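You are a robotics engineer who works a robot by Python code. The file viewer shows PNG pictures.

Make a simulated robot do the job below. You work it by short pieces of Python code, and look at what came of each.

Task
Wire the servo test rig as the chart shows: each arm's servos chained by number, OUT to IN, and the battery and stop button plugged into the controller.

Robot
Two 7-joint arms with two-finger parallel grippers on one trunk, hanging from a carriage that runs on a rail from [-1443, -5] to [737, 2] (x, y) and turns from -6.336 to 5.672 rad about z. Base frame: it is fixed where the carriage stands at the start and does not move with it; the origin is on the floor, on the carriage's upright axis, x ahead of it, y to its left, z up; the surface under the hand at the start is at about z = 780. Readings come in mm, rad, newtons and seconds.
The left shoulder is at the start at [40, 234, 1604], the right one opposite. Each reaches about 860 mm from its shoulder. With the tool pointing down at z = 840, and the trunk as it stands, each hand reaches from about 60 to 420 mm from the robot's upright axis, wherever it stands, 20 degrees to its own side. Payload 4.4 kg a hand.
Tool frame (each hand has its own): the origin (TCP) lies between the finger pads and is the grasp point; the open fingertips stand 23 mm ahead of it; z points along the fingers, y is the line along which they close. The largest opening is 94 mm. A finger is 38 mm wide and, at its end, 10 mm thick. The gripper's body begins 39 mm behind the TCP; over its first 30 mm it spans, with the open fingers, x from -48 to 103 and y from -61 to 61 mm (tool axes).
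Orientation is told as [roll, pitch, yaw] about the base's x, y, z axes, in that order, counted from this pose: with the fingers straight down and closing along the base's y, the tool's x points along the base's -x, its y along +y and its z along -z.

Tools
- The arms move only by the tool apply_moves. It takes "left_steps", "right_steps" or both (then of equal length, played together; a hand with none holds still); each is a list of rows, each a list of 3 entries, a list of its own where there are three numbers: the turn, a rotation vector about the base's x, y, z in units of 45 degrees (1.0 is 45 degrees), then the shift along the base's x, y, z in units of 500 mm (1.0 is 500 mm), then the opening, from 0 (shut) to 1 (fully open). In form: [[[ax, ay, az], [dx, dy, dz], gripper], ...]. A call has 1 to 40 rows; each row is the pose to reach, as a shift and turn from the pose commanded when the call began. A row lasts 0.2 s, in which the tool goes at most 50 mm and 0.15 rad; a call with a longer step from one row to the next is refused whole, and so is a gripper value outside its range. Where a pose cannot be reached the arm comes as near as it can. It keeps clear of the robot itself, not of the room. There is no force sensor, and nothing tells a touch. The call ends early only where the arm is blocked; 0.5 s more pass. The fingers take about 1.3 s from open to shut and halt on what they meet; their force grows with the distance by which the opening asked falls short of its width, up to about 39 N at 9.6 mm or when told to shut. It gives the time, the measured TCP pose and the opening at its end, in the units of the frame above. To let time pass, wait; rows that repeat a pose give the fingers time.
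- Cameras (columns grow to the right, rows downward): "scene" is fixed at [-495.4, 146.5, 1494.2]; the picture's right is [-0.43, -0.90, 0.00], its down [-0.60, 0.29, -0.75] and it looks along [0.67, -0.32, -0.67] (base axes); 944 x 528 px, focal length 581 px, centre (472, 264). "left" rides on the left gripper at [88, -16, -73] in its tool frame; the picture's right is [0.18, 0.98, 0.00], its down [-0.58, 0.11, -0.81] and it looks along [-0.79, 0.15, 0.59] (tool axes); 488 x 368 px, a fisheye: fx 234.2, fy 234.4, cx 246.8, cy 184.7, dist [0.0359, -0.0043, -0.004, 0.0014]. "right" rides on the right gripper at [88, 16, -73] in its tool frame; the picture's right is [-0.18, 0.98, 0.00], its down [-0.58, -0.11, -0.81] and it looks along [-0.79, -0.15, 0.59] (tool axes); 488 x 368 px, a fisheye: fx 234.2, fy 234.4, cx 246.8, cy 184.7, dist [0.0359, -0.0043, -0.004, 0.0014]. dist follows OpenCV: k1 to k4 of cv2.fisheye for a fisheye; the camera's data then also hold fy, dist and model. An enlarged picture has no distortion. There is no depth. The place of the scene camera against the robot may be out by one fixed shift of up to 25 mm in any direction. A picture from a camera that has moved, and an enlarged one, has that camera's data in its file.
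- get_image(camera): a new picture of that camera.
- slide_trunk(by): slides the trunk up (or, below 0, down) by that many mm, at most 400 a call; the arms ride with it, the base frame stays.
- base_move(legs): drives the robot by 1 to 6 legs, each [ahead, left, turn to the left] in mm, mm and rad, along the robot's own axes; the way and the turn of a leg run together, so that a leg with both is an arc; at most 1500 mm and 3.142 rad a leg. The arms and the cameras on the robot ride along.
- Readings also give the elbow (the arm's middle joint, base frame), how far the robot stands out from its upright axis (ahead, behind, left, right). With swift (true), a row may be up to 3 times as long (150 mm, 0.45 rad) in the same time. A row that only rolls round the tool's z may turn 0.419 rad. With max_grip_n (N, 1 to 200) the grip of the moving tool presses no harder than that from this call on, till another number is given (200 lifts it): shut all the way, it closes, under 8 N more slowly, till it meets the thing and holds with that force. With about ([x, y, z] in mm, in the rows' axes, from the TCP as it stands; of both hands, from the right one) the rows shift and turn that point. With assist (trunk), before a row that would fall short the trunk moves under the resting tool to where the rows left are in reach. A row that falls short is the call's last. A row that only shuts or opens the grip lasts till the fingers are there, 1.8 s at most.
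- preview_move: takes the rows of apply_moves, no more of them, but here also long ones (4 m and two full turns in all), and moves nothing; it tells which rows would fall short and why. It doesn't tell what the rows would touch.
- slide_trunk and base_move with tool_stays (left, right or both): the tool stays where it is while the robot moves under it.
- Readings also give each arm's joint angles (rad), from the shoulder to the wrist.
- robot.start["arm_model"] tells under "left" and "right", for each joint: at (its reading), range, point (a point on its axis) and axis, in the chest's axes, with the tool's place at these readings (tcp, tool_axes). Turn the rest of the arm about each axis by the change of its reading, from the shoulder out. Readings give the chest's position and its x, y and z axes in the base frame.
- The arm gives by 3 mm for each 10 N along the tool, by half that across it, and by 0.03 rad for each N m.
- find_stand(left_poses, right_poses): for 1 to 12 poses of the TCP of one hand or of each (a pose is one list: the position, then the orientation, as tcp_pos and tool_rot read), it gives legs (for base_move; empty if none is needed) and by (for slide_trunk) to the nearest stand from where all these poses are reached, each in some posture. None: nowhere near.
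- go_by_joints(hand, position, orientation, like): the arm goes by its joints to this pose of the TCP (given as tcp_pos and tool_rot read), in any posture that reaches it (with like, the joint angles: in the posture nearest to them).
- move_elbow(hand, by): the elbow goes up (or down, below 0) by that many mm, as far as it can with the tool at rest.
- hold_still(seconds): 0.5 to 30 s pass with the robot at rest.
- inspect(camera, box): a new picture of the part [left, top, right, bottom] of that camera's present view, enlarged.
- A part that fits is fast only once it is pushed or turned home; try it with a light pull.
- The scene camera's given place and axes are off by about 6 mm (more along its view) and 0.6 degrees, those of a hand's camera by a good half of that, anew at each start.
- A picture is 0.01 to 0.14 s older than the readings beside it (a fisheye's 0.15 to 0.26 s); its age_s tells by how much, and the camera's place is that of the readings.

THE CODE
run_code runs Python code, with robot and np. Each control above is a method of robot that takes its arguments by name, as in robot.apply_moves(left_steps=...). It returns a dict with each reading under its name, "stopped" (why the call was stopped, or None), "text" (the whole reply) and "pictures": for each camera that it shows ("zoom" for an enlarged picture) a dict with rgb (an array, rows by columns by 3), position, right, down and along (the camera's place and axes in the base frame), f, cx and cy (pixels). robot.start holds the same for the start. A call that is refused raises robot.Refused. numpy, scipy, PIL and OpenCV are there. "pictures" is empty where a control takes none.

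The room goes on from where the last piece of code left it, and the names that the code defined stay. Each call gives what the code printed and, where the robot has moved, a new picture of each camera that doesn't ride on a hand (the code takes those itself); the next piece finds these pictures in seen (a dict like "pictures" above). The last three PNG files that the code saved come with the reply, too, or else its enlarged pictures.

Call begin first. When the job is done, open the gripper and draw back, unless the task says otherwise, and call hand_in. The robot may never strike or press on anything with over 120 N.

Request:
begin()

```text
The code runs in /workdir/runs/start0.
t: 0.0
left_tcp_pos: [447.5, -28.1, 1102.3]
left_tool_rot: [0.0, 0.0, 0.0]
left_grip_width: 94.0
left_joint angles: [0.384, -0.072, -0.737, 1.321, 0.204, -1.655, 0.733]
left_elbow: [202.4, 186.3, 1268.3]
right_tcp_pos: [258.6, -366.9, 1092.6]
right_tool_rot: [0.0, -0.001, 0.0]
right_grip_width: 93.8
right_joint angles: [-0.4, 0.361, 0.119, 2.002, 0.379, -1.614, 0.049]
right_elbow: [-65.2, -371.1, 1270.8]
trunk travel left (down, up): [-741.0, 29.0]
robot x, y, heading: [-5.0, -0.5, 0.0]
stands out: [502.0, 126.0, 299.0, 435.0]
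chest position: [0.8, 0.3, 1603.1]
chest axes: [[1.0, 0.0, 0.0], [0.0, 1.0, 0.0], [0.0, 0.0, 1.0]]
at 0 s; pictures: scene
```

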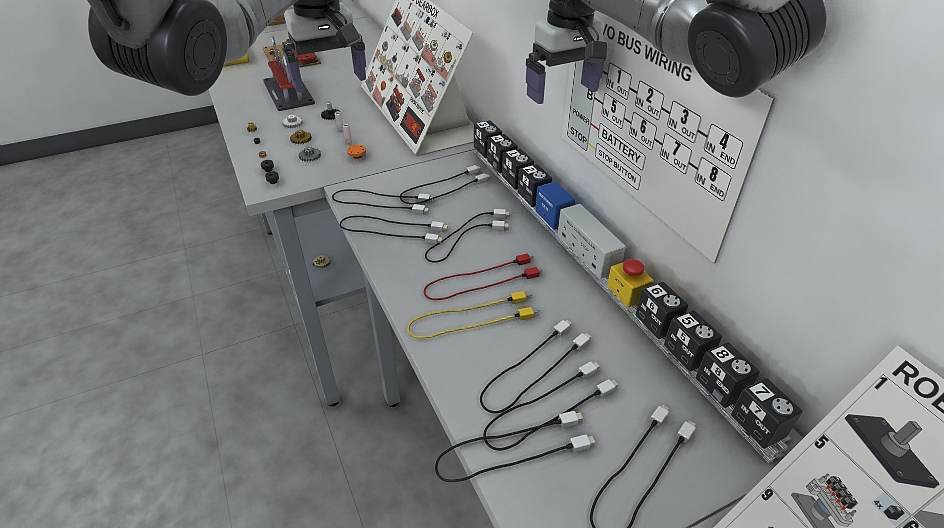

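```python
from PIL import Image
import json
print({k:v for k,v in robot.start.items() if k not in ('pictures','text')})
def save(p,name):
    Image.fromarray(np.asarray(p['rgb']).astype(np.uint8)).save(name)
r=robot.inspect(camera='scene',box=[550,0,800,270]); save(r['pictures']['zoom'],'a.png')
r=robot.get_image(camera='left'); save(r['pictures']['left'],'b.png'); print({k:v for k,v in r['pictures']['left'].items() if k!='rgb'})
r=robot.get_image(camera='right'); save(r['pictures']['right'],'c.png'); print({k:v for k,v in r['pictures']['right'].items() if k!='rgb'})
print(r['text'])
```

```text
{'stopped': None, 't': 0.0, 'left_tcp_pos': [447.5, -28.1, 1102.3], 'left_tool_rot': [0.0, 0.0, 0.0], 'left_grip_width': 94.0, 'left_joint angles': [0.384, -0.072, -0.737, 1.321, 0.204, -1.655, 0.733], 'left_elbow': [202.4, 186.3, 1268.3], 'right_tcp_pos': [258.6, -366.9, 1092.6], 'right_tool_rot': [0.0, -0.001, 0.0], 'right_grip_width': 93.8, 'right_joint angles': [-0.4, 0.361, 0.119, 2.002, 0.379, -1.614, 0.049], 'right_elbow': [-65.2, -371.1, 1270.8], 'trunk travel left (down, up)': [-741.0, 29.0], 'robot x, y, heading': [-5.0, -0.5, 0.0], 'stands out': [502.0, 126.0, 299.0, 435.0], 'chest position': [0.8, 0.3, 1603.1], 'chest axes': [[1.0, 0.0, 0.0], [0.0, 1.0, 0.0], [0.0, 0.0, 1.0]], 'arm_model': {'left': {'at': [0.38397, -0.07226, -0.7367, 1.32174, 0.20438, -1.65527, 0.73374], 'range': [[-1.15192, 2.96706], [-0.40143, 2.56563], [-2.56563, 2.56563], [0.03491, 2.51327], [-2.86234, 2.86234], [-2.00713, 2.00713], [-3.00197, 3.00197]], 'point': [[40.0, 161.4, 0.0], [40.0, 234.4, 0.0], [82.0, 226.2, -103.9], [200.8, 186.4, -336.2], [284.1, 119.9, -357.9], [447.9, -27.8, -339.2], [447.9, -27.8, -394.2]], 'axis': [[0.0, -1.0, 0.0], [0.9272, 0.0, 0.3746], [-0.3736, 0.0722, 0.9248],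 [-0.6429, -0.7388, -0.2021], [-0.7401, 0.6672, -0.0845], [-0.6696, -0.7427, 0.0], [0.0, 0.0, 1.0]], 'slides': [False, False, False, False, False, False, False], 'tcp': [447.9, -27.8, -501.2], 'tool_axes': [[-1.0, 0.0, 0.0], [0.0, 1.0, 0.0], [0.0, 0.0, -1.0]]}, 'right': {'at': [-0.4002, 0.36181, 0.11798, 2.00172, 0.37891, -1.61391, 0.048], 'range': [[-1.15192, 2.96706], [-0.40143, 2.56563], [-2.56563, 2.56563], [0.03491, 2.51327], [-2.86234, 2.86234], [-2.00713, 2.00713], [-3.00197, 3.00197]], 'point': [[40.0, -161.4, 0.0], [40.0, -234.3, 0.0], [-0.9, -274.1, -96.8], [-67.3, -370.4, -333.5], [38.4, -376.9, -358.0], [259.3, -366.3, -348.5], [259.3, -366.3, -403.5]], 'axis': [[0.0, -1.0, 0.0], [-0.921, 0.0, 0.3896], [-0.3643, -0.354, -0.8614], [0.0286, -0.9288, 0.3696], [0.9979, 0.0479, 0.0431], [0.0479, -0.9989, 0.0], [0.0, 0.0, -1.0]], 'slides': [False, False, False, False, False, False, False], 'tcp': [259.3, -366.3, -510.5], 'tool_axes': [[-1.0, 0.0, 0.0], [0.0, 1.0, 0.0], [0.0, 0.0, -1.0]]}}}
{'position': array([ 361.1,  -43.8, 1175.6]), 'right': array([-1.839e-01,  9.829e-01,  4.000e-04]), 'down': array([0.5821, 0.1085, 0.8058]), 'along': array([ 0.792 ,  0.1484, -0.5922]), 'f': 234.2, 'cx': 246.8, 'cy': 184.7, 'fy': 234.4, 'dist': array([ 0.0359, -0.0043, -0.004 ,  0.0014]), 'model': 'fisheye', 'age_s': 0.198}
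{'position': array([ 169.8, -348.2, 1166.8]), 'right': array([ 1.823e-01,  9.832e-01, -3.000e-04]), 'down': array([ 0.5828, -0.1078,  0.8055]), 'along': array([ 0.7919, -0.1471, -0.5926]), 'f': 234.2, 'cx': 246.8, 'cy': 184.7, 'fy': 234.4, 'dist': array([ 0.0359, -0.0043, -0.004 ,  0.0014]), 'model': 'fisheye', 'age_s': 0.199}
taken
at 0 s; pictures: a.png, b.png, c.png
```

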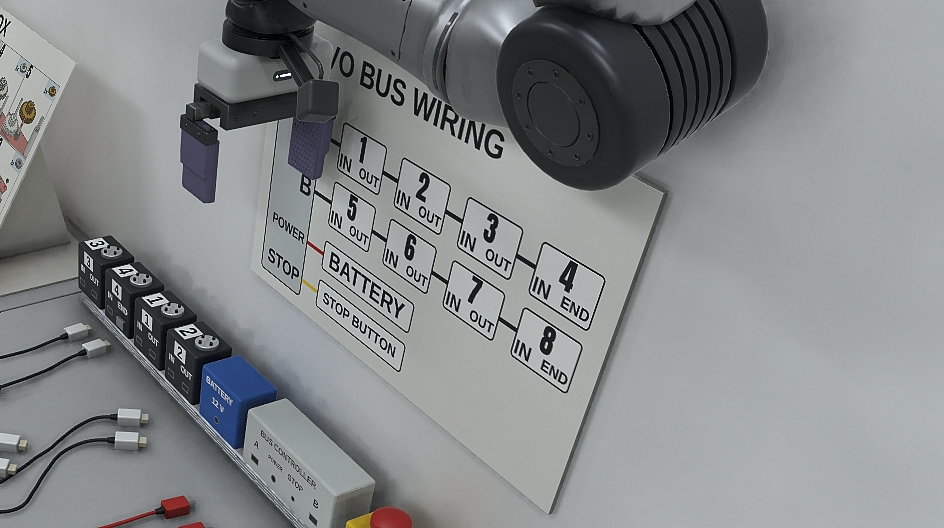

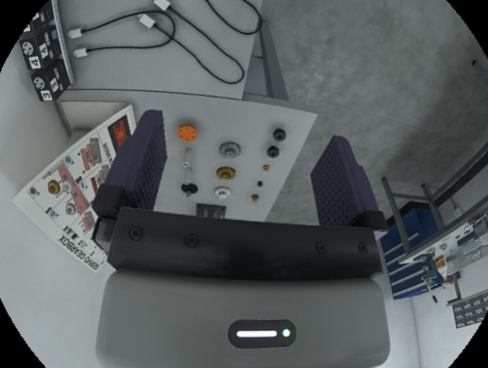

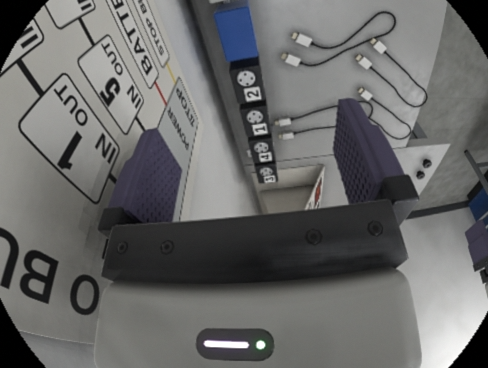

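```python
sc=robot.start['pictures']['scene']; print({k:v for k,v in sc.items() if k!='rgb'})
for n,b in zip('abc',[[455,105,615,235],[535,190,695,320],[620,270,820,470]]):
    r=robot.inspect(camera='scene',box=b); save(r['pictures']['zoom'],n+'.png'); print({k:v for k,v in r['pictures']['zoom'].items() if k!='rgb'}, r['pictures']['zoom']['rgb'].shape)
```

```text
{'position': array([-495.4,  146.5, 1494.2]), 'right': array([-0.4347, -0.9006,  0.    ]), 'down': array([-0.599 ,  0.2891, -0.7468]), 'along': array([ 0.6725, -0.3246, -0.6651]), 'f': 580.6, 'cx': 472.0, 'cy': 264.0, 'age_s': 0.041}
{'position': array([-495.4,  146.5, 1494.2]), 'right': array([-0.4347, -0.9006,  0.    ]), 'down': array([-0.599 ,  0.2891, -0.7468]), 'along': array([ 0.6725, -0.3246, -0.6651]), 'f': 2358.3, 'cx': 216.1, 'cy': 645.8, 'age_s': 0.041} (528, 944, 3)
{'position': array([-495.4,  146.5, 1494.2]), 'right': array([-0.4347, -0.9006,  0.    ]), 'down': array([-0.599 ,  0.2891, -0.7468]), 'along': array([ 0.6725, -0.3246, -0.6651]), 'f': 2358.3, 'cx': -108.8, 'cy': 300.6, 'age_s': 0.041} (528, 944, 3)
{'position': array([-495.4,  146.5, 1494.2]), 'right': array([-0.4347, -0.9006,  0.    ]), 'down': array([-0.599 ,  0.2891, -0.7468]), 'along': array([ 0.6725, -0.3246, -0.6651]), 'f': 1532.9, 'cx': -182.7, 'cy': -15.8, 'age_s': 0.041} (528, 944, 3)
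at 0 s; pictures: a.png, b.png, c.png
```

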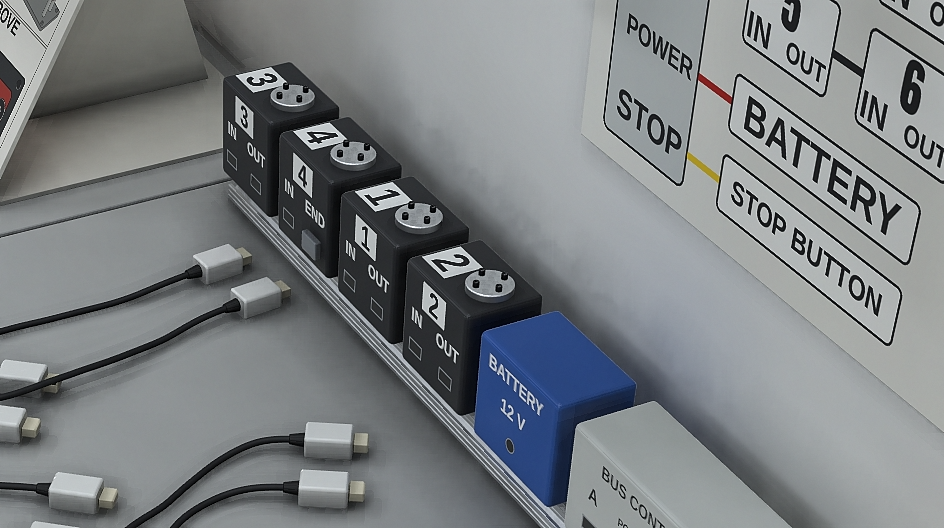

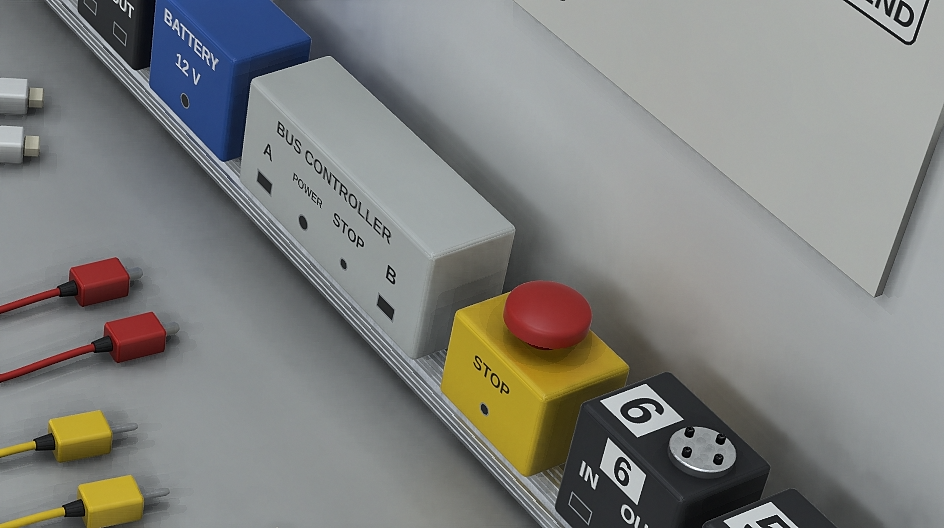

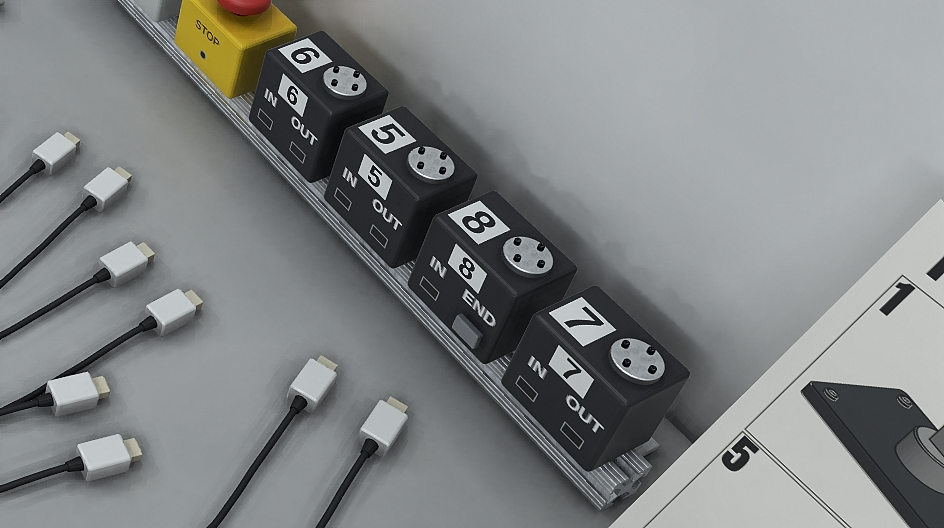

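```python
import cv2
def ray(p,u,v):
    u=np.asarray(u,float);v=np.asarray(v,float)
    if p.get('model')=='fisheye':
        K=np.array([[p['f'],0,p['cx']],[0,p['fy'],p['cy']],[0,0,1]])
        xy=cv2.fisheye.undistortPoints(np.array([[[u,v]]],float),K,np.array(p['dist'],float))[0,0]
    else:
        xy=[(u-p['cx'])/p['f'],(v-p['cy'])/p.get('fy',p['f'])]
    d=np.array(p['right'])*xy[0]+np.array(p['down'])*xy[1]+np.array(p['along'])
    return np.array(p['position'],float),d/np.linalg.norm(d)
def hit(p,u,v,val,ax=2):
    o,d=ray(p,u,v); return o+d*(val-o[ax])/d[ax]
def proj(p,P):
    P=np.asarray(P,float); sh=P.shape[:-1]; P=P.reshape(-1,3)-np.array(p['position'])
    x=P@np.array(p['right']);y=P@np.array(p['down']);z=P@np.array(p['along'])
    if p.get('model')=='fisheye':
        r=np.hypot(x,y)+1e-9; th=np.arctan2(r,z); k=p['dist']
        td=th*(1+k[0]*th**2+k[1]*th**4+k[2]*th**6+k[3]*th**8)
        u=p['cx']+p['f']*td*x/r; v=p['cy']+p['fy']*td*y/r
    else:
        z=np.where(z>1e-3,z,1e-3)
        u=p['cx']+p['f']*x/z; v=p['cy']+p.get('fy',p['f'])*y/z
    return np.stack([u,v],-1).reshape(sh+(2,))
def topview(p,z,xr,yr,s=1.0,grid=50):
    # picture: right = -x, up = -y (as seen from the table's front facing the wall)
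    xs=np.arange(xr[1],xr[0],-1/s); ys=np.arange(yr[0],yr[1],1/s)
    X,Y=np.meshgrid(xs,ys); uv=proj(p,np.stack([X,Y,np.full_like(X,z)],-1)).astype(np.float32)
    im=cv2.remap(np.ascontiguousarray(p['rgb']).astype(np.uint8),uv[...,0],uv[...,1],cv2.INTER_CUBIC)
    if grid:
        for x in range(int(np.ceil(xr[0]/grid))*grid,int(xr[1]),grid):
            c=int((xr[1]-x)*s); cv2.line(im,(c,0),(c,8),(0,255,0),1); cv2.putText(im,str(x),(c-12,20),0,0.35,(0,255,0),1)
        for y in range(int(np.ceil(yr[0]/grid))*grid,int(yr[1]),grid):
            c=int((y-yr[0])*s); cv2.line(im,(0,c),(8,c),(0,255,0),1); cv2.putText(im,str(y),(10,c+4),0,0.35,(0,255,0),1)
    return im
im=topview(sc,785,(-520,680),(-560,50),1.2); Image.fromarray(im).save('a.png')
for uv in [(473,164),(767,462),(324,187),(494,527)]:
    print(uv,hit(sc,*uv,780))
```

```text
(473, 164) [ 536.23939893 -353.98897248  780.        ]
(767, 462) [-303.33009918 -384.30912032  780.        ]
(324, 187) [593.13691003 -21.77400561 780.        ]
(494, 527) [-221.57878166  -15.6237685   780.        ]
at 0 s; pictures: a.png
```

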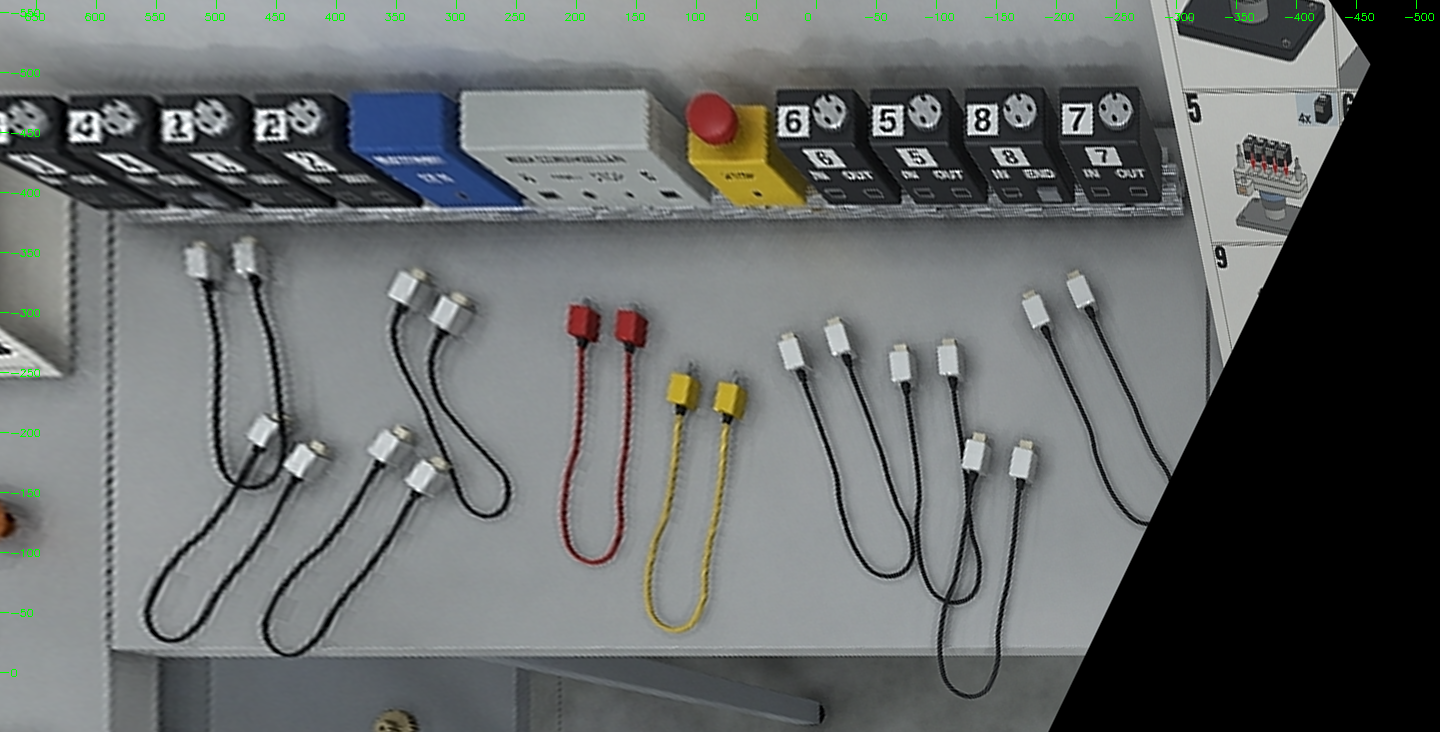

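```python
import time
pr=robot.get_image(camera='right')['pictures']['right']; pl=robot.get_image(camera='left')['pictures']['left']
def big(p,name,s=3):
    Image.fromarray(cv2.resize(np.asarray(p['rgb']).astype(np.uint8),None,fx=s,fy=s,interpolation=cv2.INTER_CUBIC)).save(name)
z1=robot.inspect(camera='right',box=[150,0,350,200])['pictures']['zoom']; save(z1,'a.png'); print({k:v for k,v in z1.items() if k!='rgb'},z1['rgb'].shape)
z2=robot.inspect(camera='left',box=[0,0,280,280])['pictures']['zoom']; save(z2,'b.png'); print({k:v for k,v in z2.items() if k!='rgb'},z2['rgb'].shape)
def tri(rays):
    A=np.zeros((3,3));b=np.zeros(3)
    for o,d in rays:
        M=np.eye(3)-np.outer(d,d);A+=M;b+=M@o
    P=np.linalg.solve(A,b)
    return P,[float(np.linalg.norm(np.cross(P-o,d))) for o,d in rays]
print(tri([ray(sc,567,139),ray(pr,203,121)]))
```

```text
{'position': array([ 169.8, -348.2, 1166.8]), 'right': array([ 1.823e-01,  9.832e-01, -3.000e-04]), 'down': array([ 0.5828, -0.1078,  0.8055]), 'along': array([ 0.7919, -0.1471, -0.5926]), 'f': 427.1, 'cx': 234.8, 'cy': 455.3, 'age_s': 0.199} (488, 488, 3)
{'position': array([ 361.1,  -43.8, 1175.6]), 'right': array([-1.839e-01,  9.829e-01,  4.000e-04]), 'down': array([0.5821, 0.1085, 0.8058]), 'along': array([ 0.792 ,  0.1484, -0.5922]), 'f': 171.8, 'cx': 368.1, 'cy': 368.1, 'age_s': 0.198} (488, 488, 3)
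(array([ 330.19391069, -443.46503674,  932.02028942]), [11.60298288917313, 11.602982889173216])
at 0 s; pictures: a.png, b.png
```

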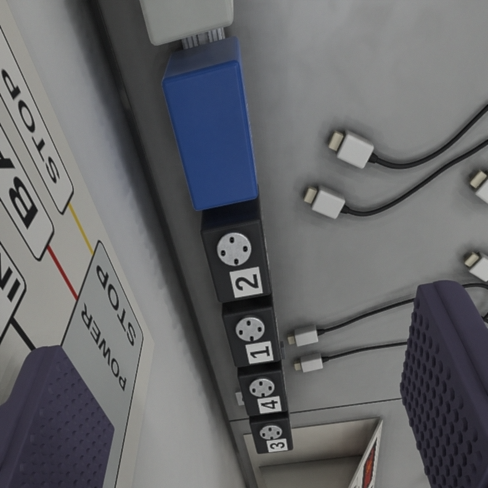

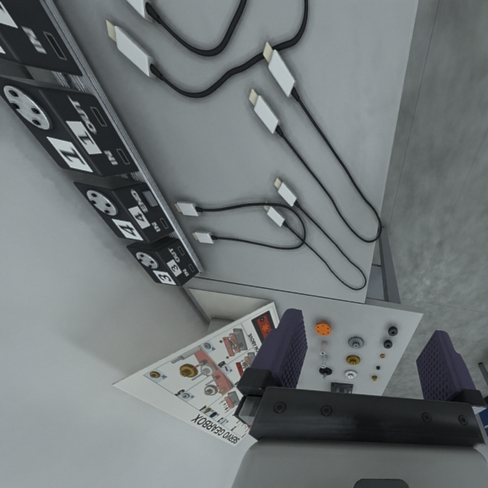

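```python
from scipy.spatial.transform import Rotation as Rot
R0=np.diag([-1.,1,-1])
def RM(rpy): return Rot.from_euler('xyz',rpy).as_matrix()@R0
def RPY(R): return Rot.from_matrix(R@R0).as_euler('xyz')
S=dict(robot.start)
G={'left':1.0,'right':1.0}
def upd(r):
    for k,v in r.items():
        if k not in('pictures',): S[k]=v
    if r.get('stopped'): print('STOPPED:',r['stopped'])
    return r
def pose(h): return np.array(S[h+'_tcp_pos'],float),RM(S[h+'_tool_rot'])
def rows_rel(dp,rv,g,step=40,astep=0.12,nmin=1):
    dp=np.array(dp,float);rv=np.array(rv,float)
    n=max(nmin,int(np.ceil(np.linalg.norm(dp)/step)),int(np.ceil(np.linalg.norm(rv)/astep)))
    return [[list(rv*(i/n)/(np.pi/4)),list(dp*(i/n)/500),g] for i in range(1,n+1)]
def rel(h,dp=(0,0,0),rv=(0,0,0),g=None,step=40,astep=0.12,**kw):
    if g is not None: G[h]=g
    rows=rows_rel(dp,rv,G[h],step,astep)
    return upd(robot.apply_moves(**{h+'_steps':rows},**kw))
def goto(h,p=None,R=None,g=None,step=40,astep=0.12,**kw):
    p0,Rc=pose(h)
    dp=np.zeros(3) if p is None else np.array(p,float)-p0
    rv=np.zeros(3) if R is None else Rot.from_matrix(R@Rc.T).as_rotvec()
    return rel(h,dp,rv,g,step,astep,**kw)
def show():
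    for k in ['t','left_tcp_pos','left_tool_rot','left_grip_width','left_joint angles','left_elbow','right_tcp_pos','right_tool_rot','right_grip_width','right_joint angles','right_elbow','robot x, y, heading','stands out','chest position','trunk travel left (down, up)']:
        print(k,S.get(k))
np.set_printoptions(precision=2,suppress=True,linewidth=160)
goto('left',[280,150,1102]); r=goto('right',[280,-170,1102]); print(r['text']); print(r['pictures'].keys())
```

```text
t: 3.4
left_tcp_pos: [277.9, 151.2, 1101.8]
left_tool_rot: [0.0, 0.0, 0.0]
left_grip_width: 94.0
left_joint angles: [-0.103, 0.398, -0.632, 2.037, 0.255, -1.707, 0.73]
left_elbow: [27.4, 364.6, 1250.3]
right_tcp_pos: [281.1, -168.7, 1103.4]
right_tool_rot: [-0.004, 0.0, 0.0]
right_grip_width: 93.8
right_joint angles: [-0.272, 0.093, -0.271, 2.046, 0.012, -1.759, 0.288]
right_elbow: [-33.0, -259.2, 1240.3]
right joints allow a turn about the tool's z of: [0.698, -5.061]
trunk travel left (down, up): [-741.0, 29.0]
robot x, y, heading: [-5.0, -0.5, 0.0]
stands out: [332.0, 101.0, 439.0, 322.0]
chest position: [0.8, 0.1, 1603.2]
chest axes: [[1.0, 0.0, 0.0], [0.0, 1.0, -0.0003], [0.0, 0.0003, 1.0]]
dict_keys([])
at 3 s; pictures: scene
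```

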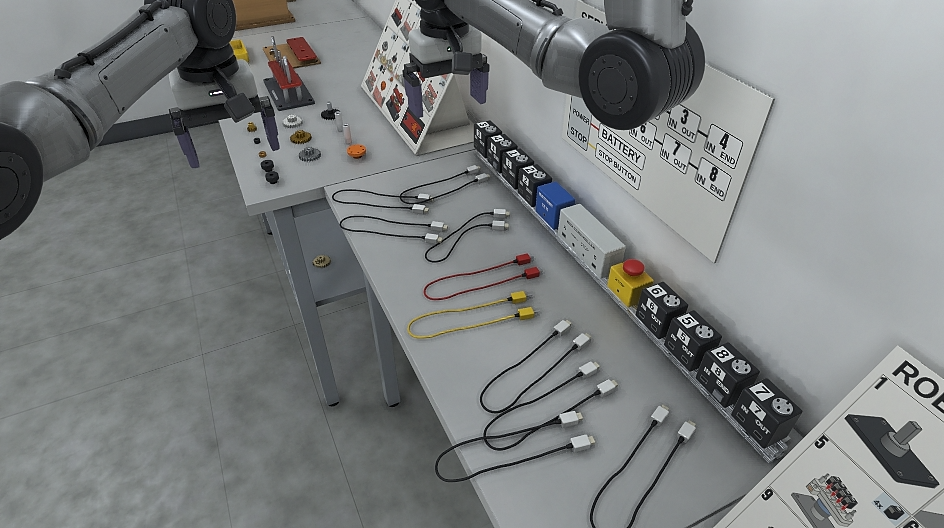

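```python
upd(robot.base_move(legs=[[140,0,0],[0,0,-np.pi/2]])); show()
pr=robot.get_image(camera='right')['pictures']['right']; pl=robot.get_image(camera='left')['pictures']['left']
big(pr,'a.png',2); big(pl,'b.png',2)
```

```text
t 8.3
left_tcp_pos [295.5, -273.4, 1102.6]
left_tool_rot [0.0, 0.001, -1.548]
left_grip_width 94.0
left_joint angles [-0.101, 0.398, -0.632, 2.039, 0.255, -1.709, 0.73]
left_elbow [501.7, -22.2, 1247.6]
right_tcp_pos [-23.9, -283.8, 1102.9]
right_tool_rot [0.0, -0.001, -1.549]
right_grip_width 93.8
right_joint angles [-0.274, 0.093, -0.269, 2.046, 0.016, -1.756, 0.286]
right_elbow [-121.3, 28.3, 1236.7]
robot x, y, heading [143.7, 0.1, -1.545]
stands out [332.0, 101.0, 439.0, 322.0]
chest position [139.2, 0.6, 1603.9]
trunk travel left (down, up) [-741.0, 29.0]
at 8 s; pictures: scene, a.png, b.png
```

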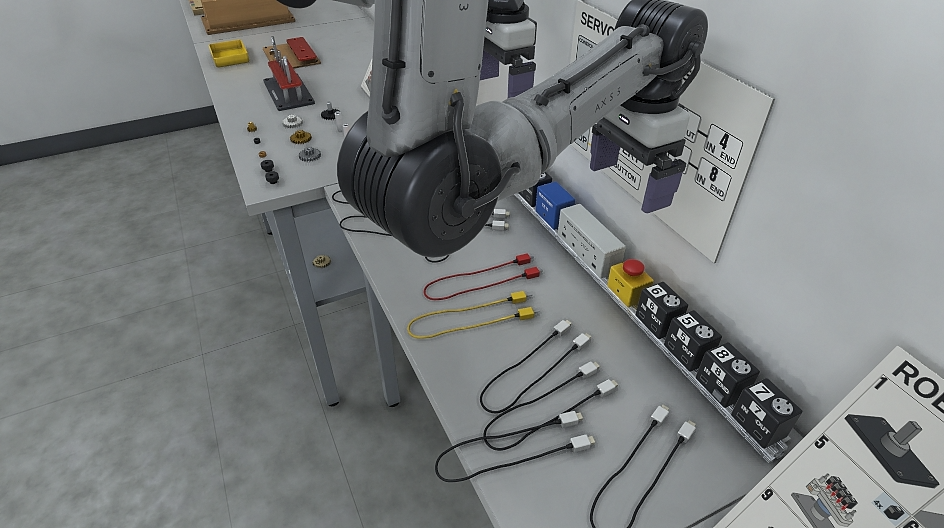

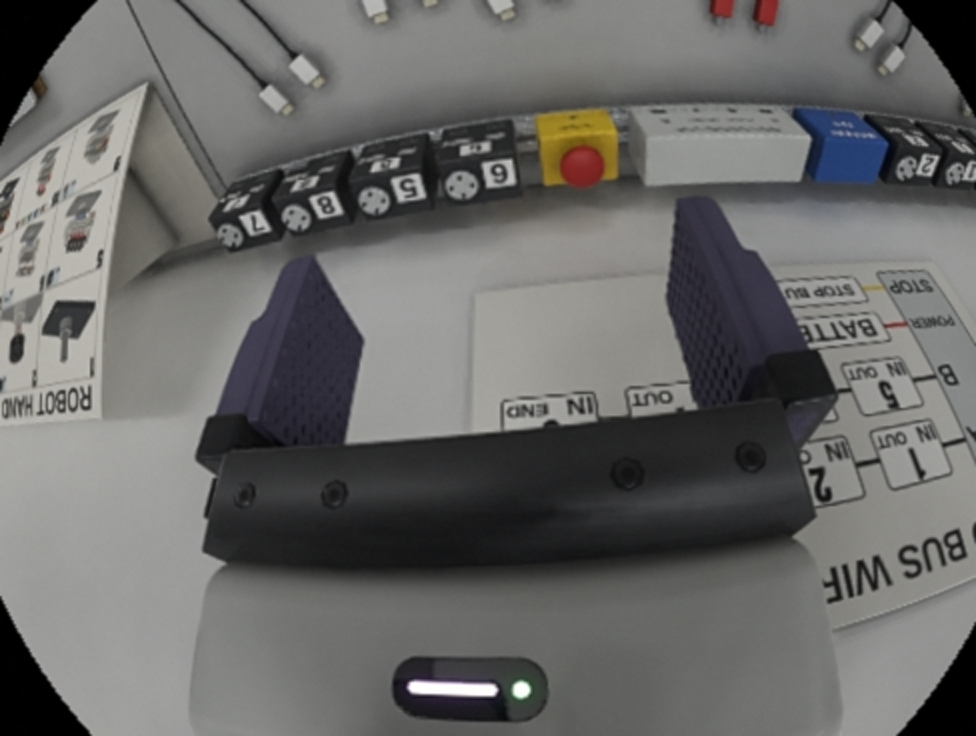

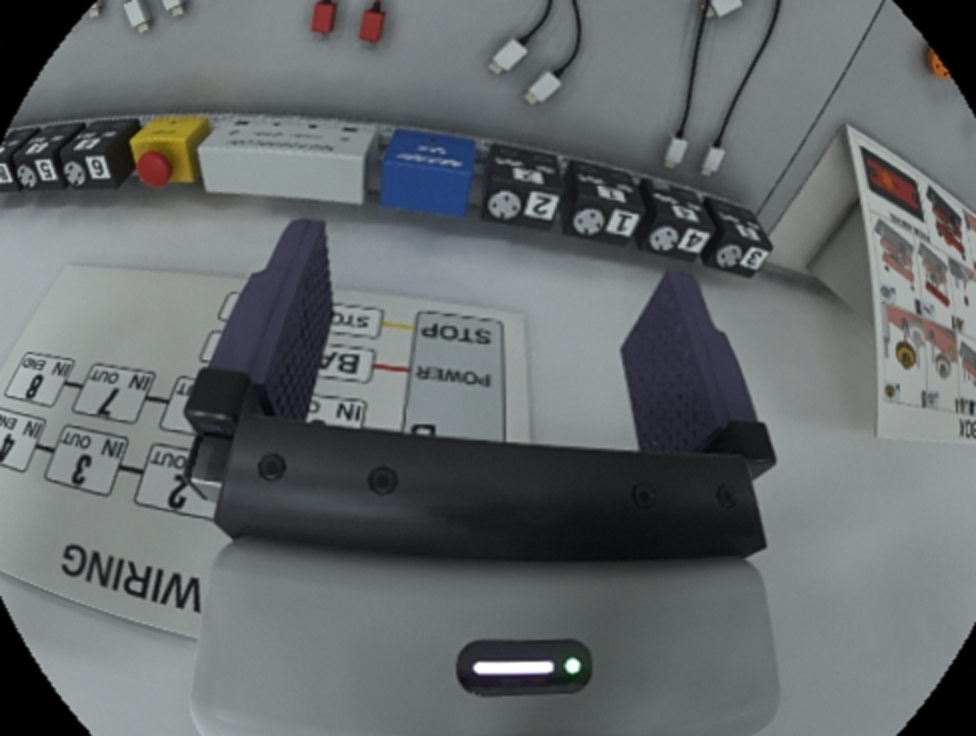

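```python
RD=RM([0,0,-np.pi/2])
goto('left',[330,-250,1102],RD); goto('right',[-20,-250,1102],RD)
upd(robot.slide_trunk(by=-200)); show()
def flip(p):
    q=dict(p); q['rgb']=np.ascontiguousarray(np.asarray(p['rgb'])[::-1,::-1]); H,W=q['rgb'].shape[:2]
    q['right']=-np.array(p['right']);q['down']=-np.array(p['down']);q['cx']=W-p['cx'];q['cy']=H-p['cy']; return q
def zoom(cam,box):
    r=robot.inspect(camera=cam,box=[int(b) for b in box]); p=dict(r['pictures']['zoom']); 
    return p,r
p,r=zoom('right',[150,0,350,200]); print(r['text']); print({k:v for k,v in p.items() if k!='rgb'})
big(flip(p),'a.png',2)
pr=robot.get_image(camera='right')['pictures']['right']; pl=robot.get_image(camera='left')['pictures']['left']
big(flip(pr),'b.png',2); big(flip(pl),'c.png',2)
```

```text
t 12.8
left_tcp_pos [330.8, -251.3, 902.5]
left_tool_rot [-0.001, 0.0, -1.569]
left_grip_width 94.0
left_joint angles [-0.18, 0.49, -0.592, 2.1, 0.29, -1.656, 0.705]
left_elbow [535.2, 5.7, 1065.5]
right_tcp_pos [-19.1, -250.7, 901.9]
right_tool_rot [0.0, 0.001, -1.571]
right_grip_width 93.8
right_joint angles [-0.361, 0.091, -0.284, 2.096, -0.017, -1.726, 0.319]
right_elbow [-121.3, 58.6, 1045.9]
robot x, y, heading [143.7, 0.1, -1.545]
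stands out [310.0, 133.0, 475.0, 322.0]
chest position [139.4, -0.5, 1405.7]
trunk travel left (down, up) [-541.0, 229.0]
1.82 times; it has an f, cx and cy of its own
{'position': array([  -3.2, -163. ,  976.3]), 'right': array([ 0.98, -0.18,  0.  ]), 'down': array([-0.11, -0.58,  0.81]), 'along': array([-0.15, -0.79, -0.59]), 'f': 427.1, 'cx': 234.8, 'cy': 455.3, 'age_s': 0.22}
at 13 s; pictures: scene, a.png, b.png, c.png
```

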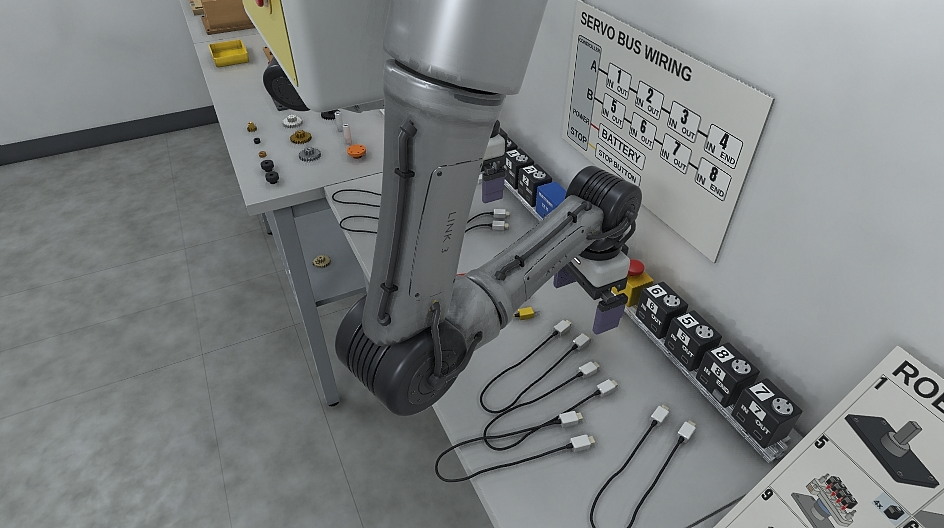

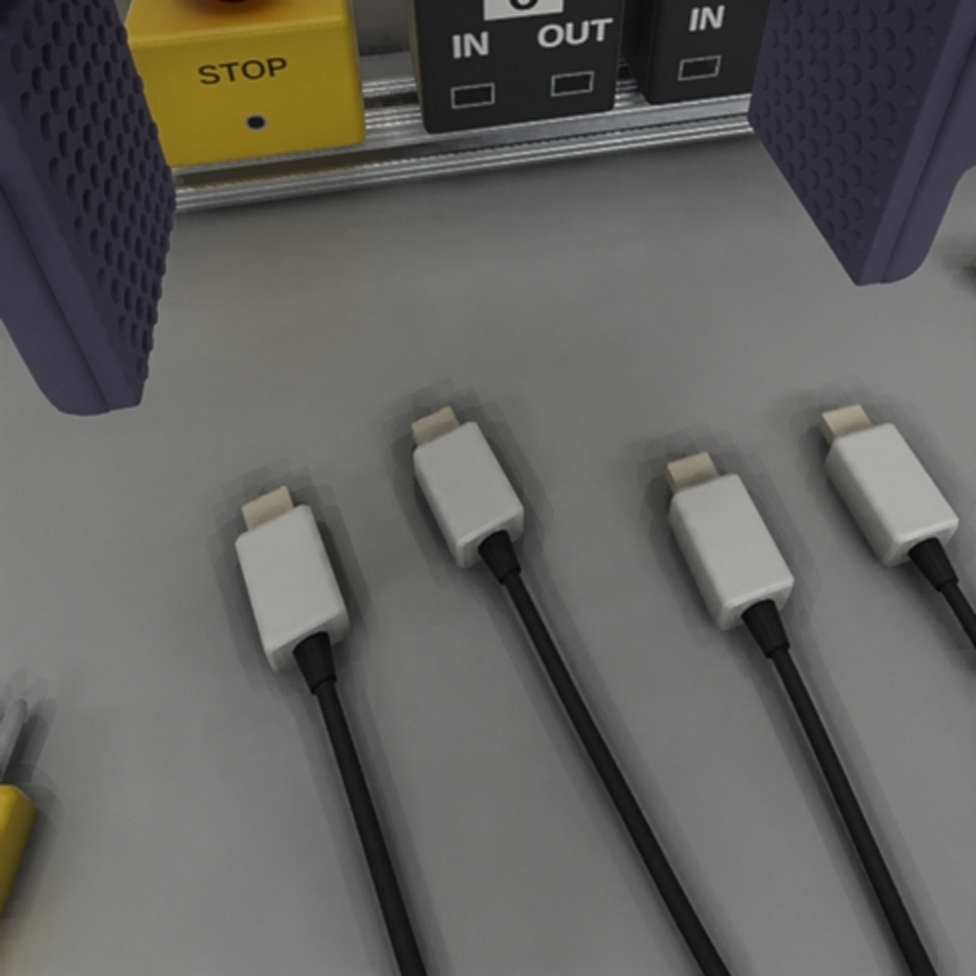

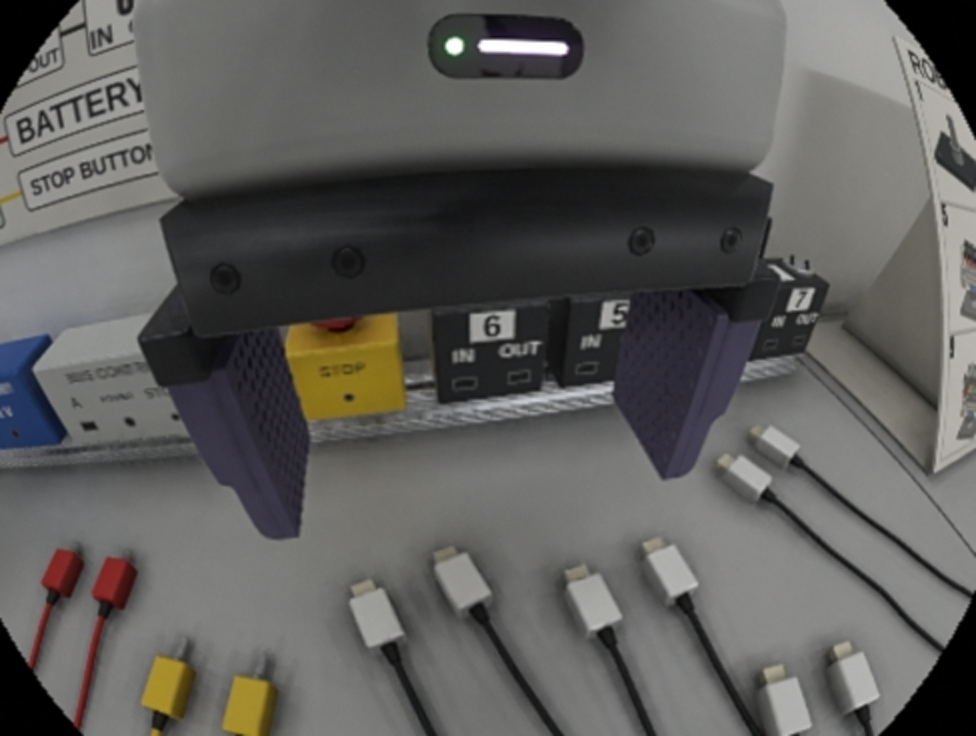

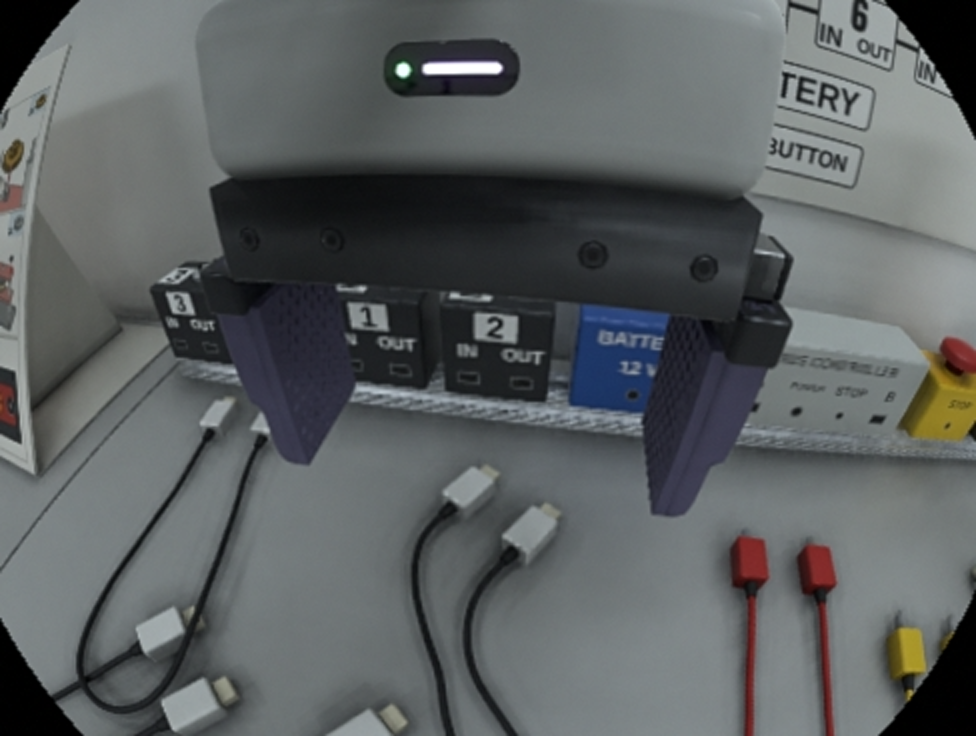

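```python
t0=time.time()
def zoomat(cam,uv,half,flipit=True):
    u,v=uv; 
    b=[u-half,v-half,u+half,v+half]
    W,H=(944,528) if cam=='scene' else (488,368)
    b[0],b[2]=max(0,b[0]),min(W,b[2]); b[1],b[3]=max(0,b[1]),min(H,b[3])
    p,r=zoom(cam,np.round(b)); 
    return flip(p) if (flipit and cam!='scene') else p
def mosaic(ps,name,cols=2,s=1):
    ims=[np.asarray(p['rgb'] if isinstance(p,dict) else p).astype(np.uint8) for p in ps]
    if s!=1: ims=[cv2.resize(i,None,fx=s,fy=s,interpolation=cv2.INTER_CUBIC) for i in ims]
    H=max(i.shape[0] for i in ims);W=max(i.shape[1] for i in ims); rows=-(-len(ims)//cols)
    M=np.zeros((H*rows,W*cols,3),np.uint8)
    for k,i in enumerate(ims): M[(k//cols)*H:(k//cols)*H+i.shape[0],(k%cols)*W:(k%cols)*W+i.shape[1]]=i
    Image.fromarray(M).save(name)
F=lambda u,v:(488-u/2,368-v/2)
ps=[zoomat('right',F(490,365),40),zoomat('right',F(465,585),40),zoomat('right',F(200,680),40),zoomat('left',F(780,560),40),zoomat('left',F(830,400),40),zoomat('left',F(500,510),40)]
print(time.time()-t0,[ (p['f'],p['rgb'].shape) for p in ps])
mosaic(ps,'a.png',3)
```

```text
3.4826629161834717 [(1401.5, (488, 488, 3)), (1125.0, (488, 488, 3)), (623.6, (488, 488, 3)), (727.3, (488, 488, 3)), (766.3, (488, 488, 3)), (1272.8, (488, 488, 3))]
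at 13 s; pictures: a.png
```

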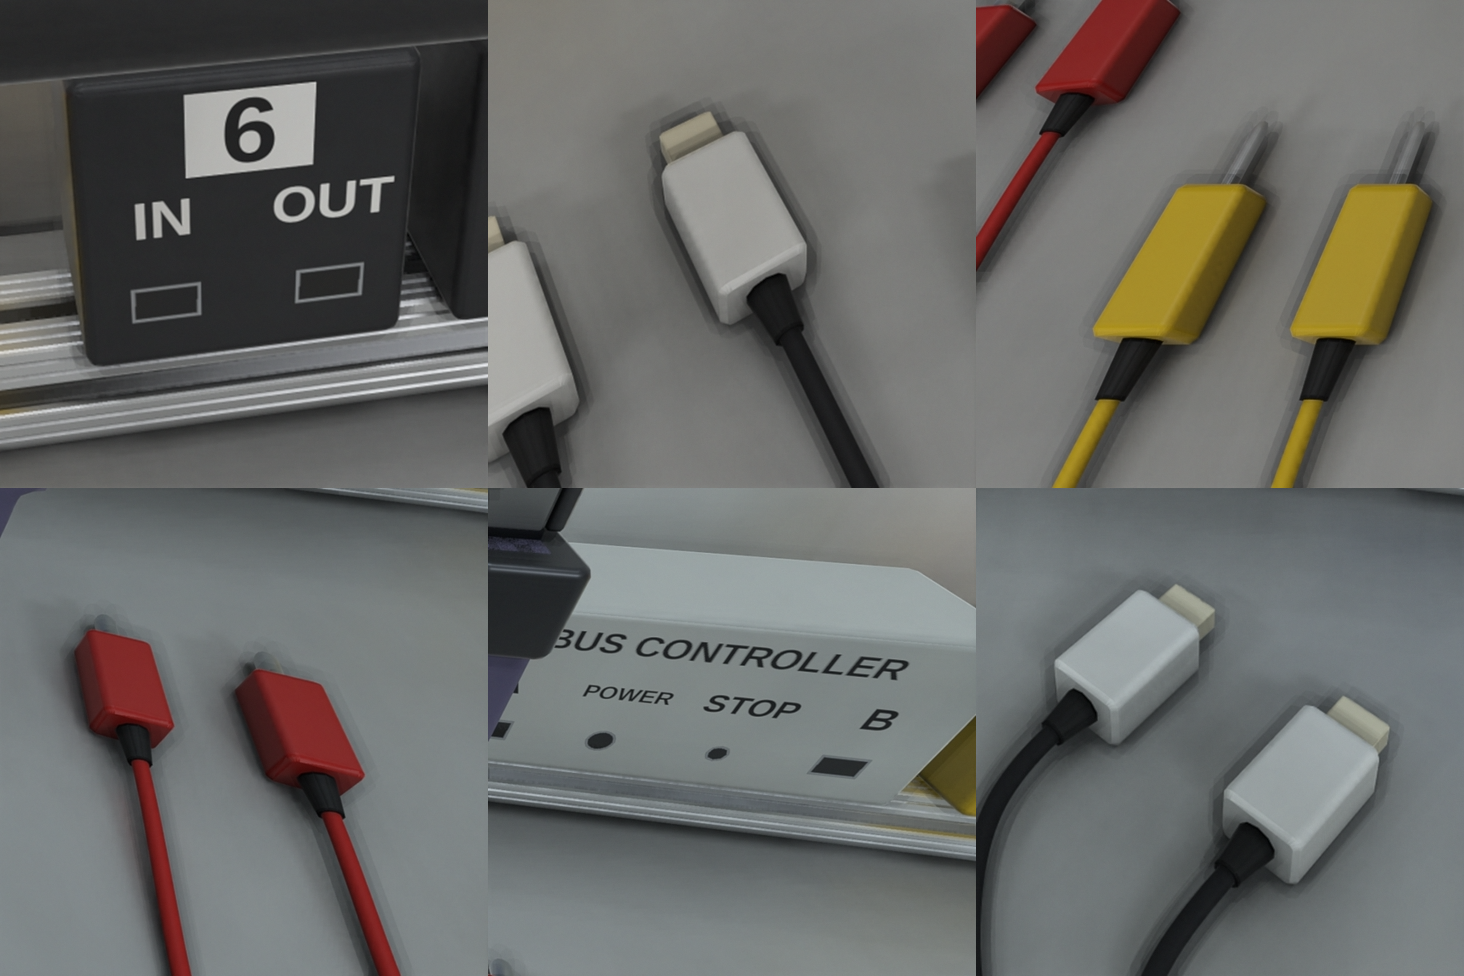

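```python
zc=dict(sc); zc.update(f=1532.9,cx=-182.7,cy=-15.8)
print(tri([ray(zc,265,120),ray(ps[0],166,302)]))
print(tri([ray(zc,297,152),ray(ps[0],329,283)]))
def full(cam): return dict(robot.get_image(camera=cam)['pictures'][cam])
def look(cam,P,half=40,base=None):
    if base is None: base=full(cam)
    p=zoomat(cam,proj(base,P),half)
    if cam!='scene': p['tcp']=pose(cam); p['cam']=cam
    return p
def front(p,y,xr,zr,s=5,gray=False):
    xs=xr[1]-(np.arange(int(round((xr[1]-xr[0])*s)))+.5)/s; zs=zr[1]-(np.arange(int(round((zr[1]-zr[0])*s)))+.5)/s
    X,Z=np.meshgrid(xs,zs); uv=(proj(p,np.stack([X,np.full_like(X,y),Z],-1))-.5).astype(np.float32)
    return cv2.remap(np.ascontiguousarray(p['rgb']).astype(np.uint8),uv[...,0],uv[...,1],cv2.INTER_CUBIC)
```

```text
(array([ -31.76, -382.24,  803.58]), [1.7712502355904627, 1.7712502355905122])
(array([ -64.08, -379.31,  807.02]), [2.588407053502021, 2.588407053502019])
at 13 s; pictures: none, as the robot has not moved
```

```python
def RT(yaw=0,tilt=0,roll=0):
    # yaw about z from facing the wall; tilt>0 points the fingers towards the wall; roll about base y
    return Rot.from_euler('z',yaw).as_matrix()@Rot.from_euler('y',roll).as_matrix()@Rot.from_euler('x',-tilt).as_matrix()@RD
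print(RT(0,0.3))
views=[]
def survey(h,p,R,xs,half=55):
    r=goto(h,p,R)
    b=full(h); v={'h':h,'full':b,'tcp':pose(h),'q':S[h+'_joint angles'],'chest':S['chest position'],'z':[]}
    for x in xs:
        uv=proj(b,[x,-381,820])
        if 30<uv[0]<458 and 10<uv[1]<358: v['z'].append(look(h,[x,-381,820],half,b))
    views.append(v); print(np.array(p),pose(h)[0]-p,Rot.from_matrix(pose(h)[1]@R.T).as_rotvec()*1000)
    return v
for p,a in [([-50,-290,850],(0,0,0)),([-90,-290,850],(0,0.25,0)),([-150,-290,850],(0,0,0)),([-180,-280,860],(0.1,0.3,0)),([-120,-270,860],(0.45,0.1,0)),([-50,-270,860],(-0.45,0.1,0)),([-50,-280,870],(0,0.1,0.4)),([-50,-280,870],(0,0.1,-0.4))]:
    d=(p[1]+381)*np.tan(a[0])
    survey('right',p,RT(*a),[p[0]+d-45,p[0]+d+45])
mosaic([z for v in views for z in v['z']],'a.png',4,0.75)
```

```text
[[-0.    1.    0.  ]
 [ 0.96  0.   -0.3 ]
 [-0.3  -0.   -0.96]]
[ -50 -290  850] [ 1.4 -0.6 -0.4] [ 2.  -0.  -1.2]
[ -90 -290  850] [-1.9  0.   1.6] [-4.   -2.9   0.54]
[-150 -290  850] [ 2.1 -0.9 -1.2] [ 1.   -3.    0.79]
[-180 -280  860] [-2.   0.9 -0.3] [-2.77  7.39  3.42]
[-120 -270  860] [0.  0.3 0.4] [ 4.04  0.84 -1.11]
[ -50 -270  860] [-0.5  0.2 -1. ] [-1.7  -5.81 -0.61]
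[ -50 -280  870] [ 1.3 -2.  -0.3] [-3.37 11.02  2.7 ]
[ -50 -280  870] [-0.5  2.5  1.6] [-1.   -2.15  1.05]
at 24 s; pictures: scene, a.png
```

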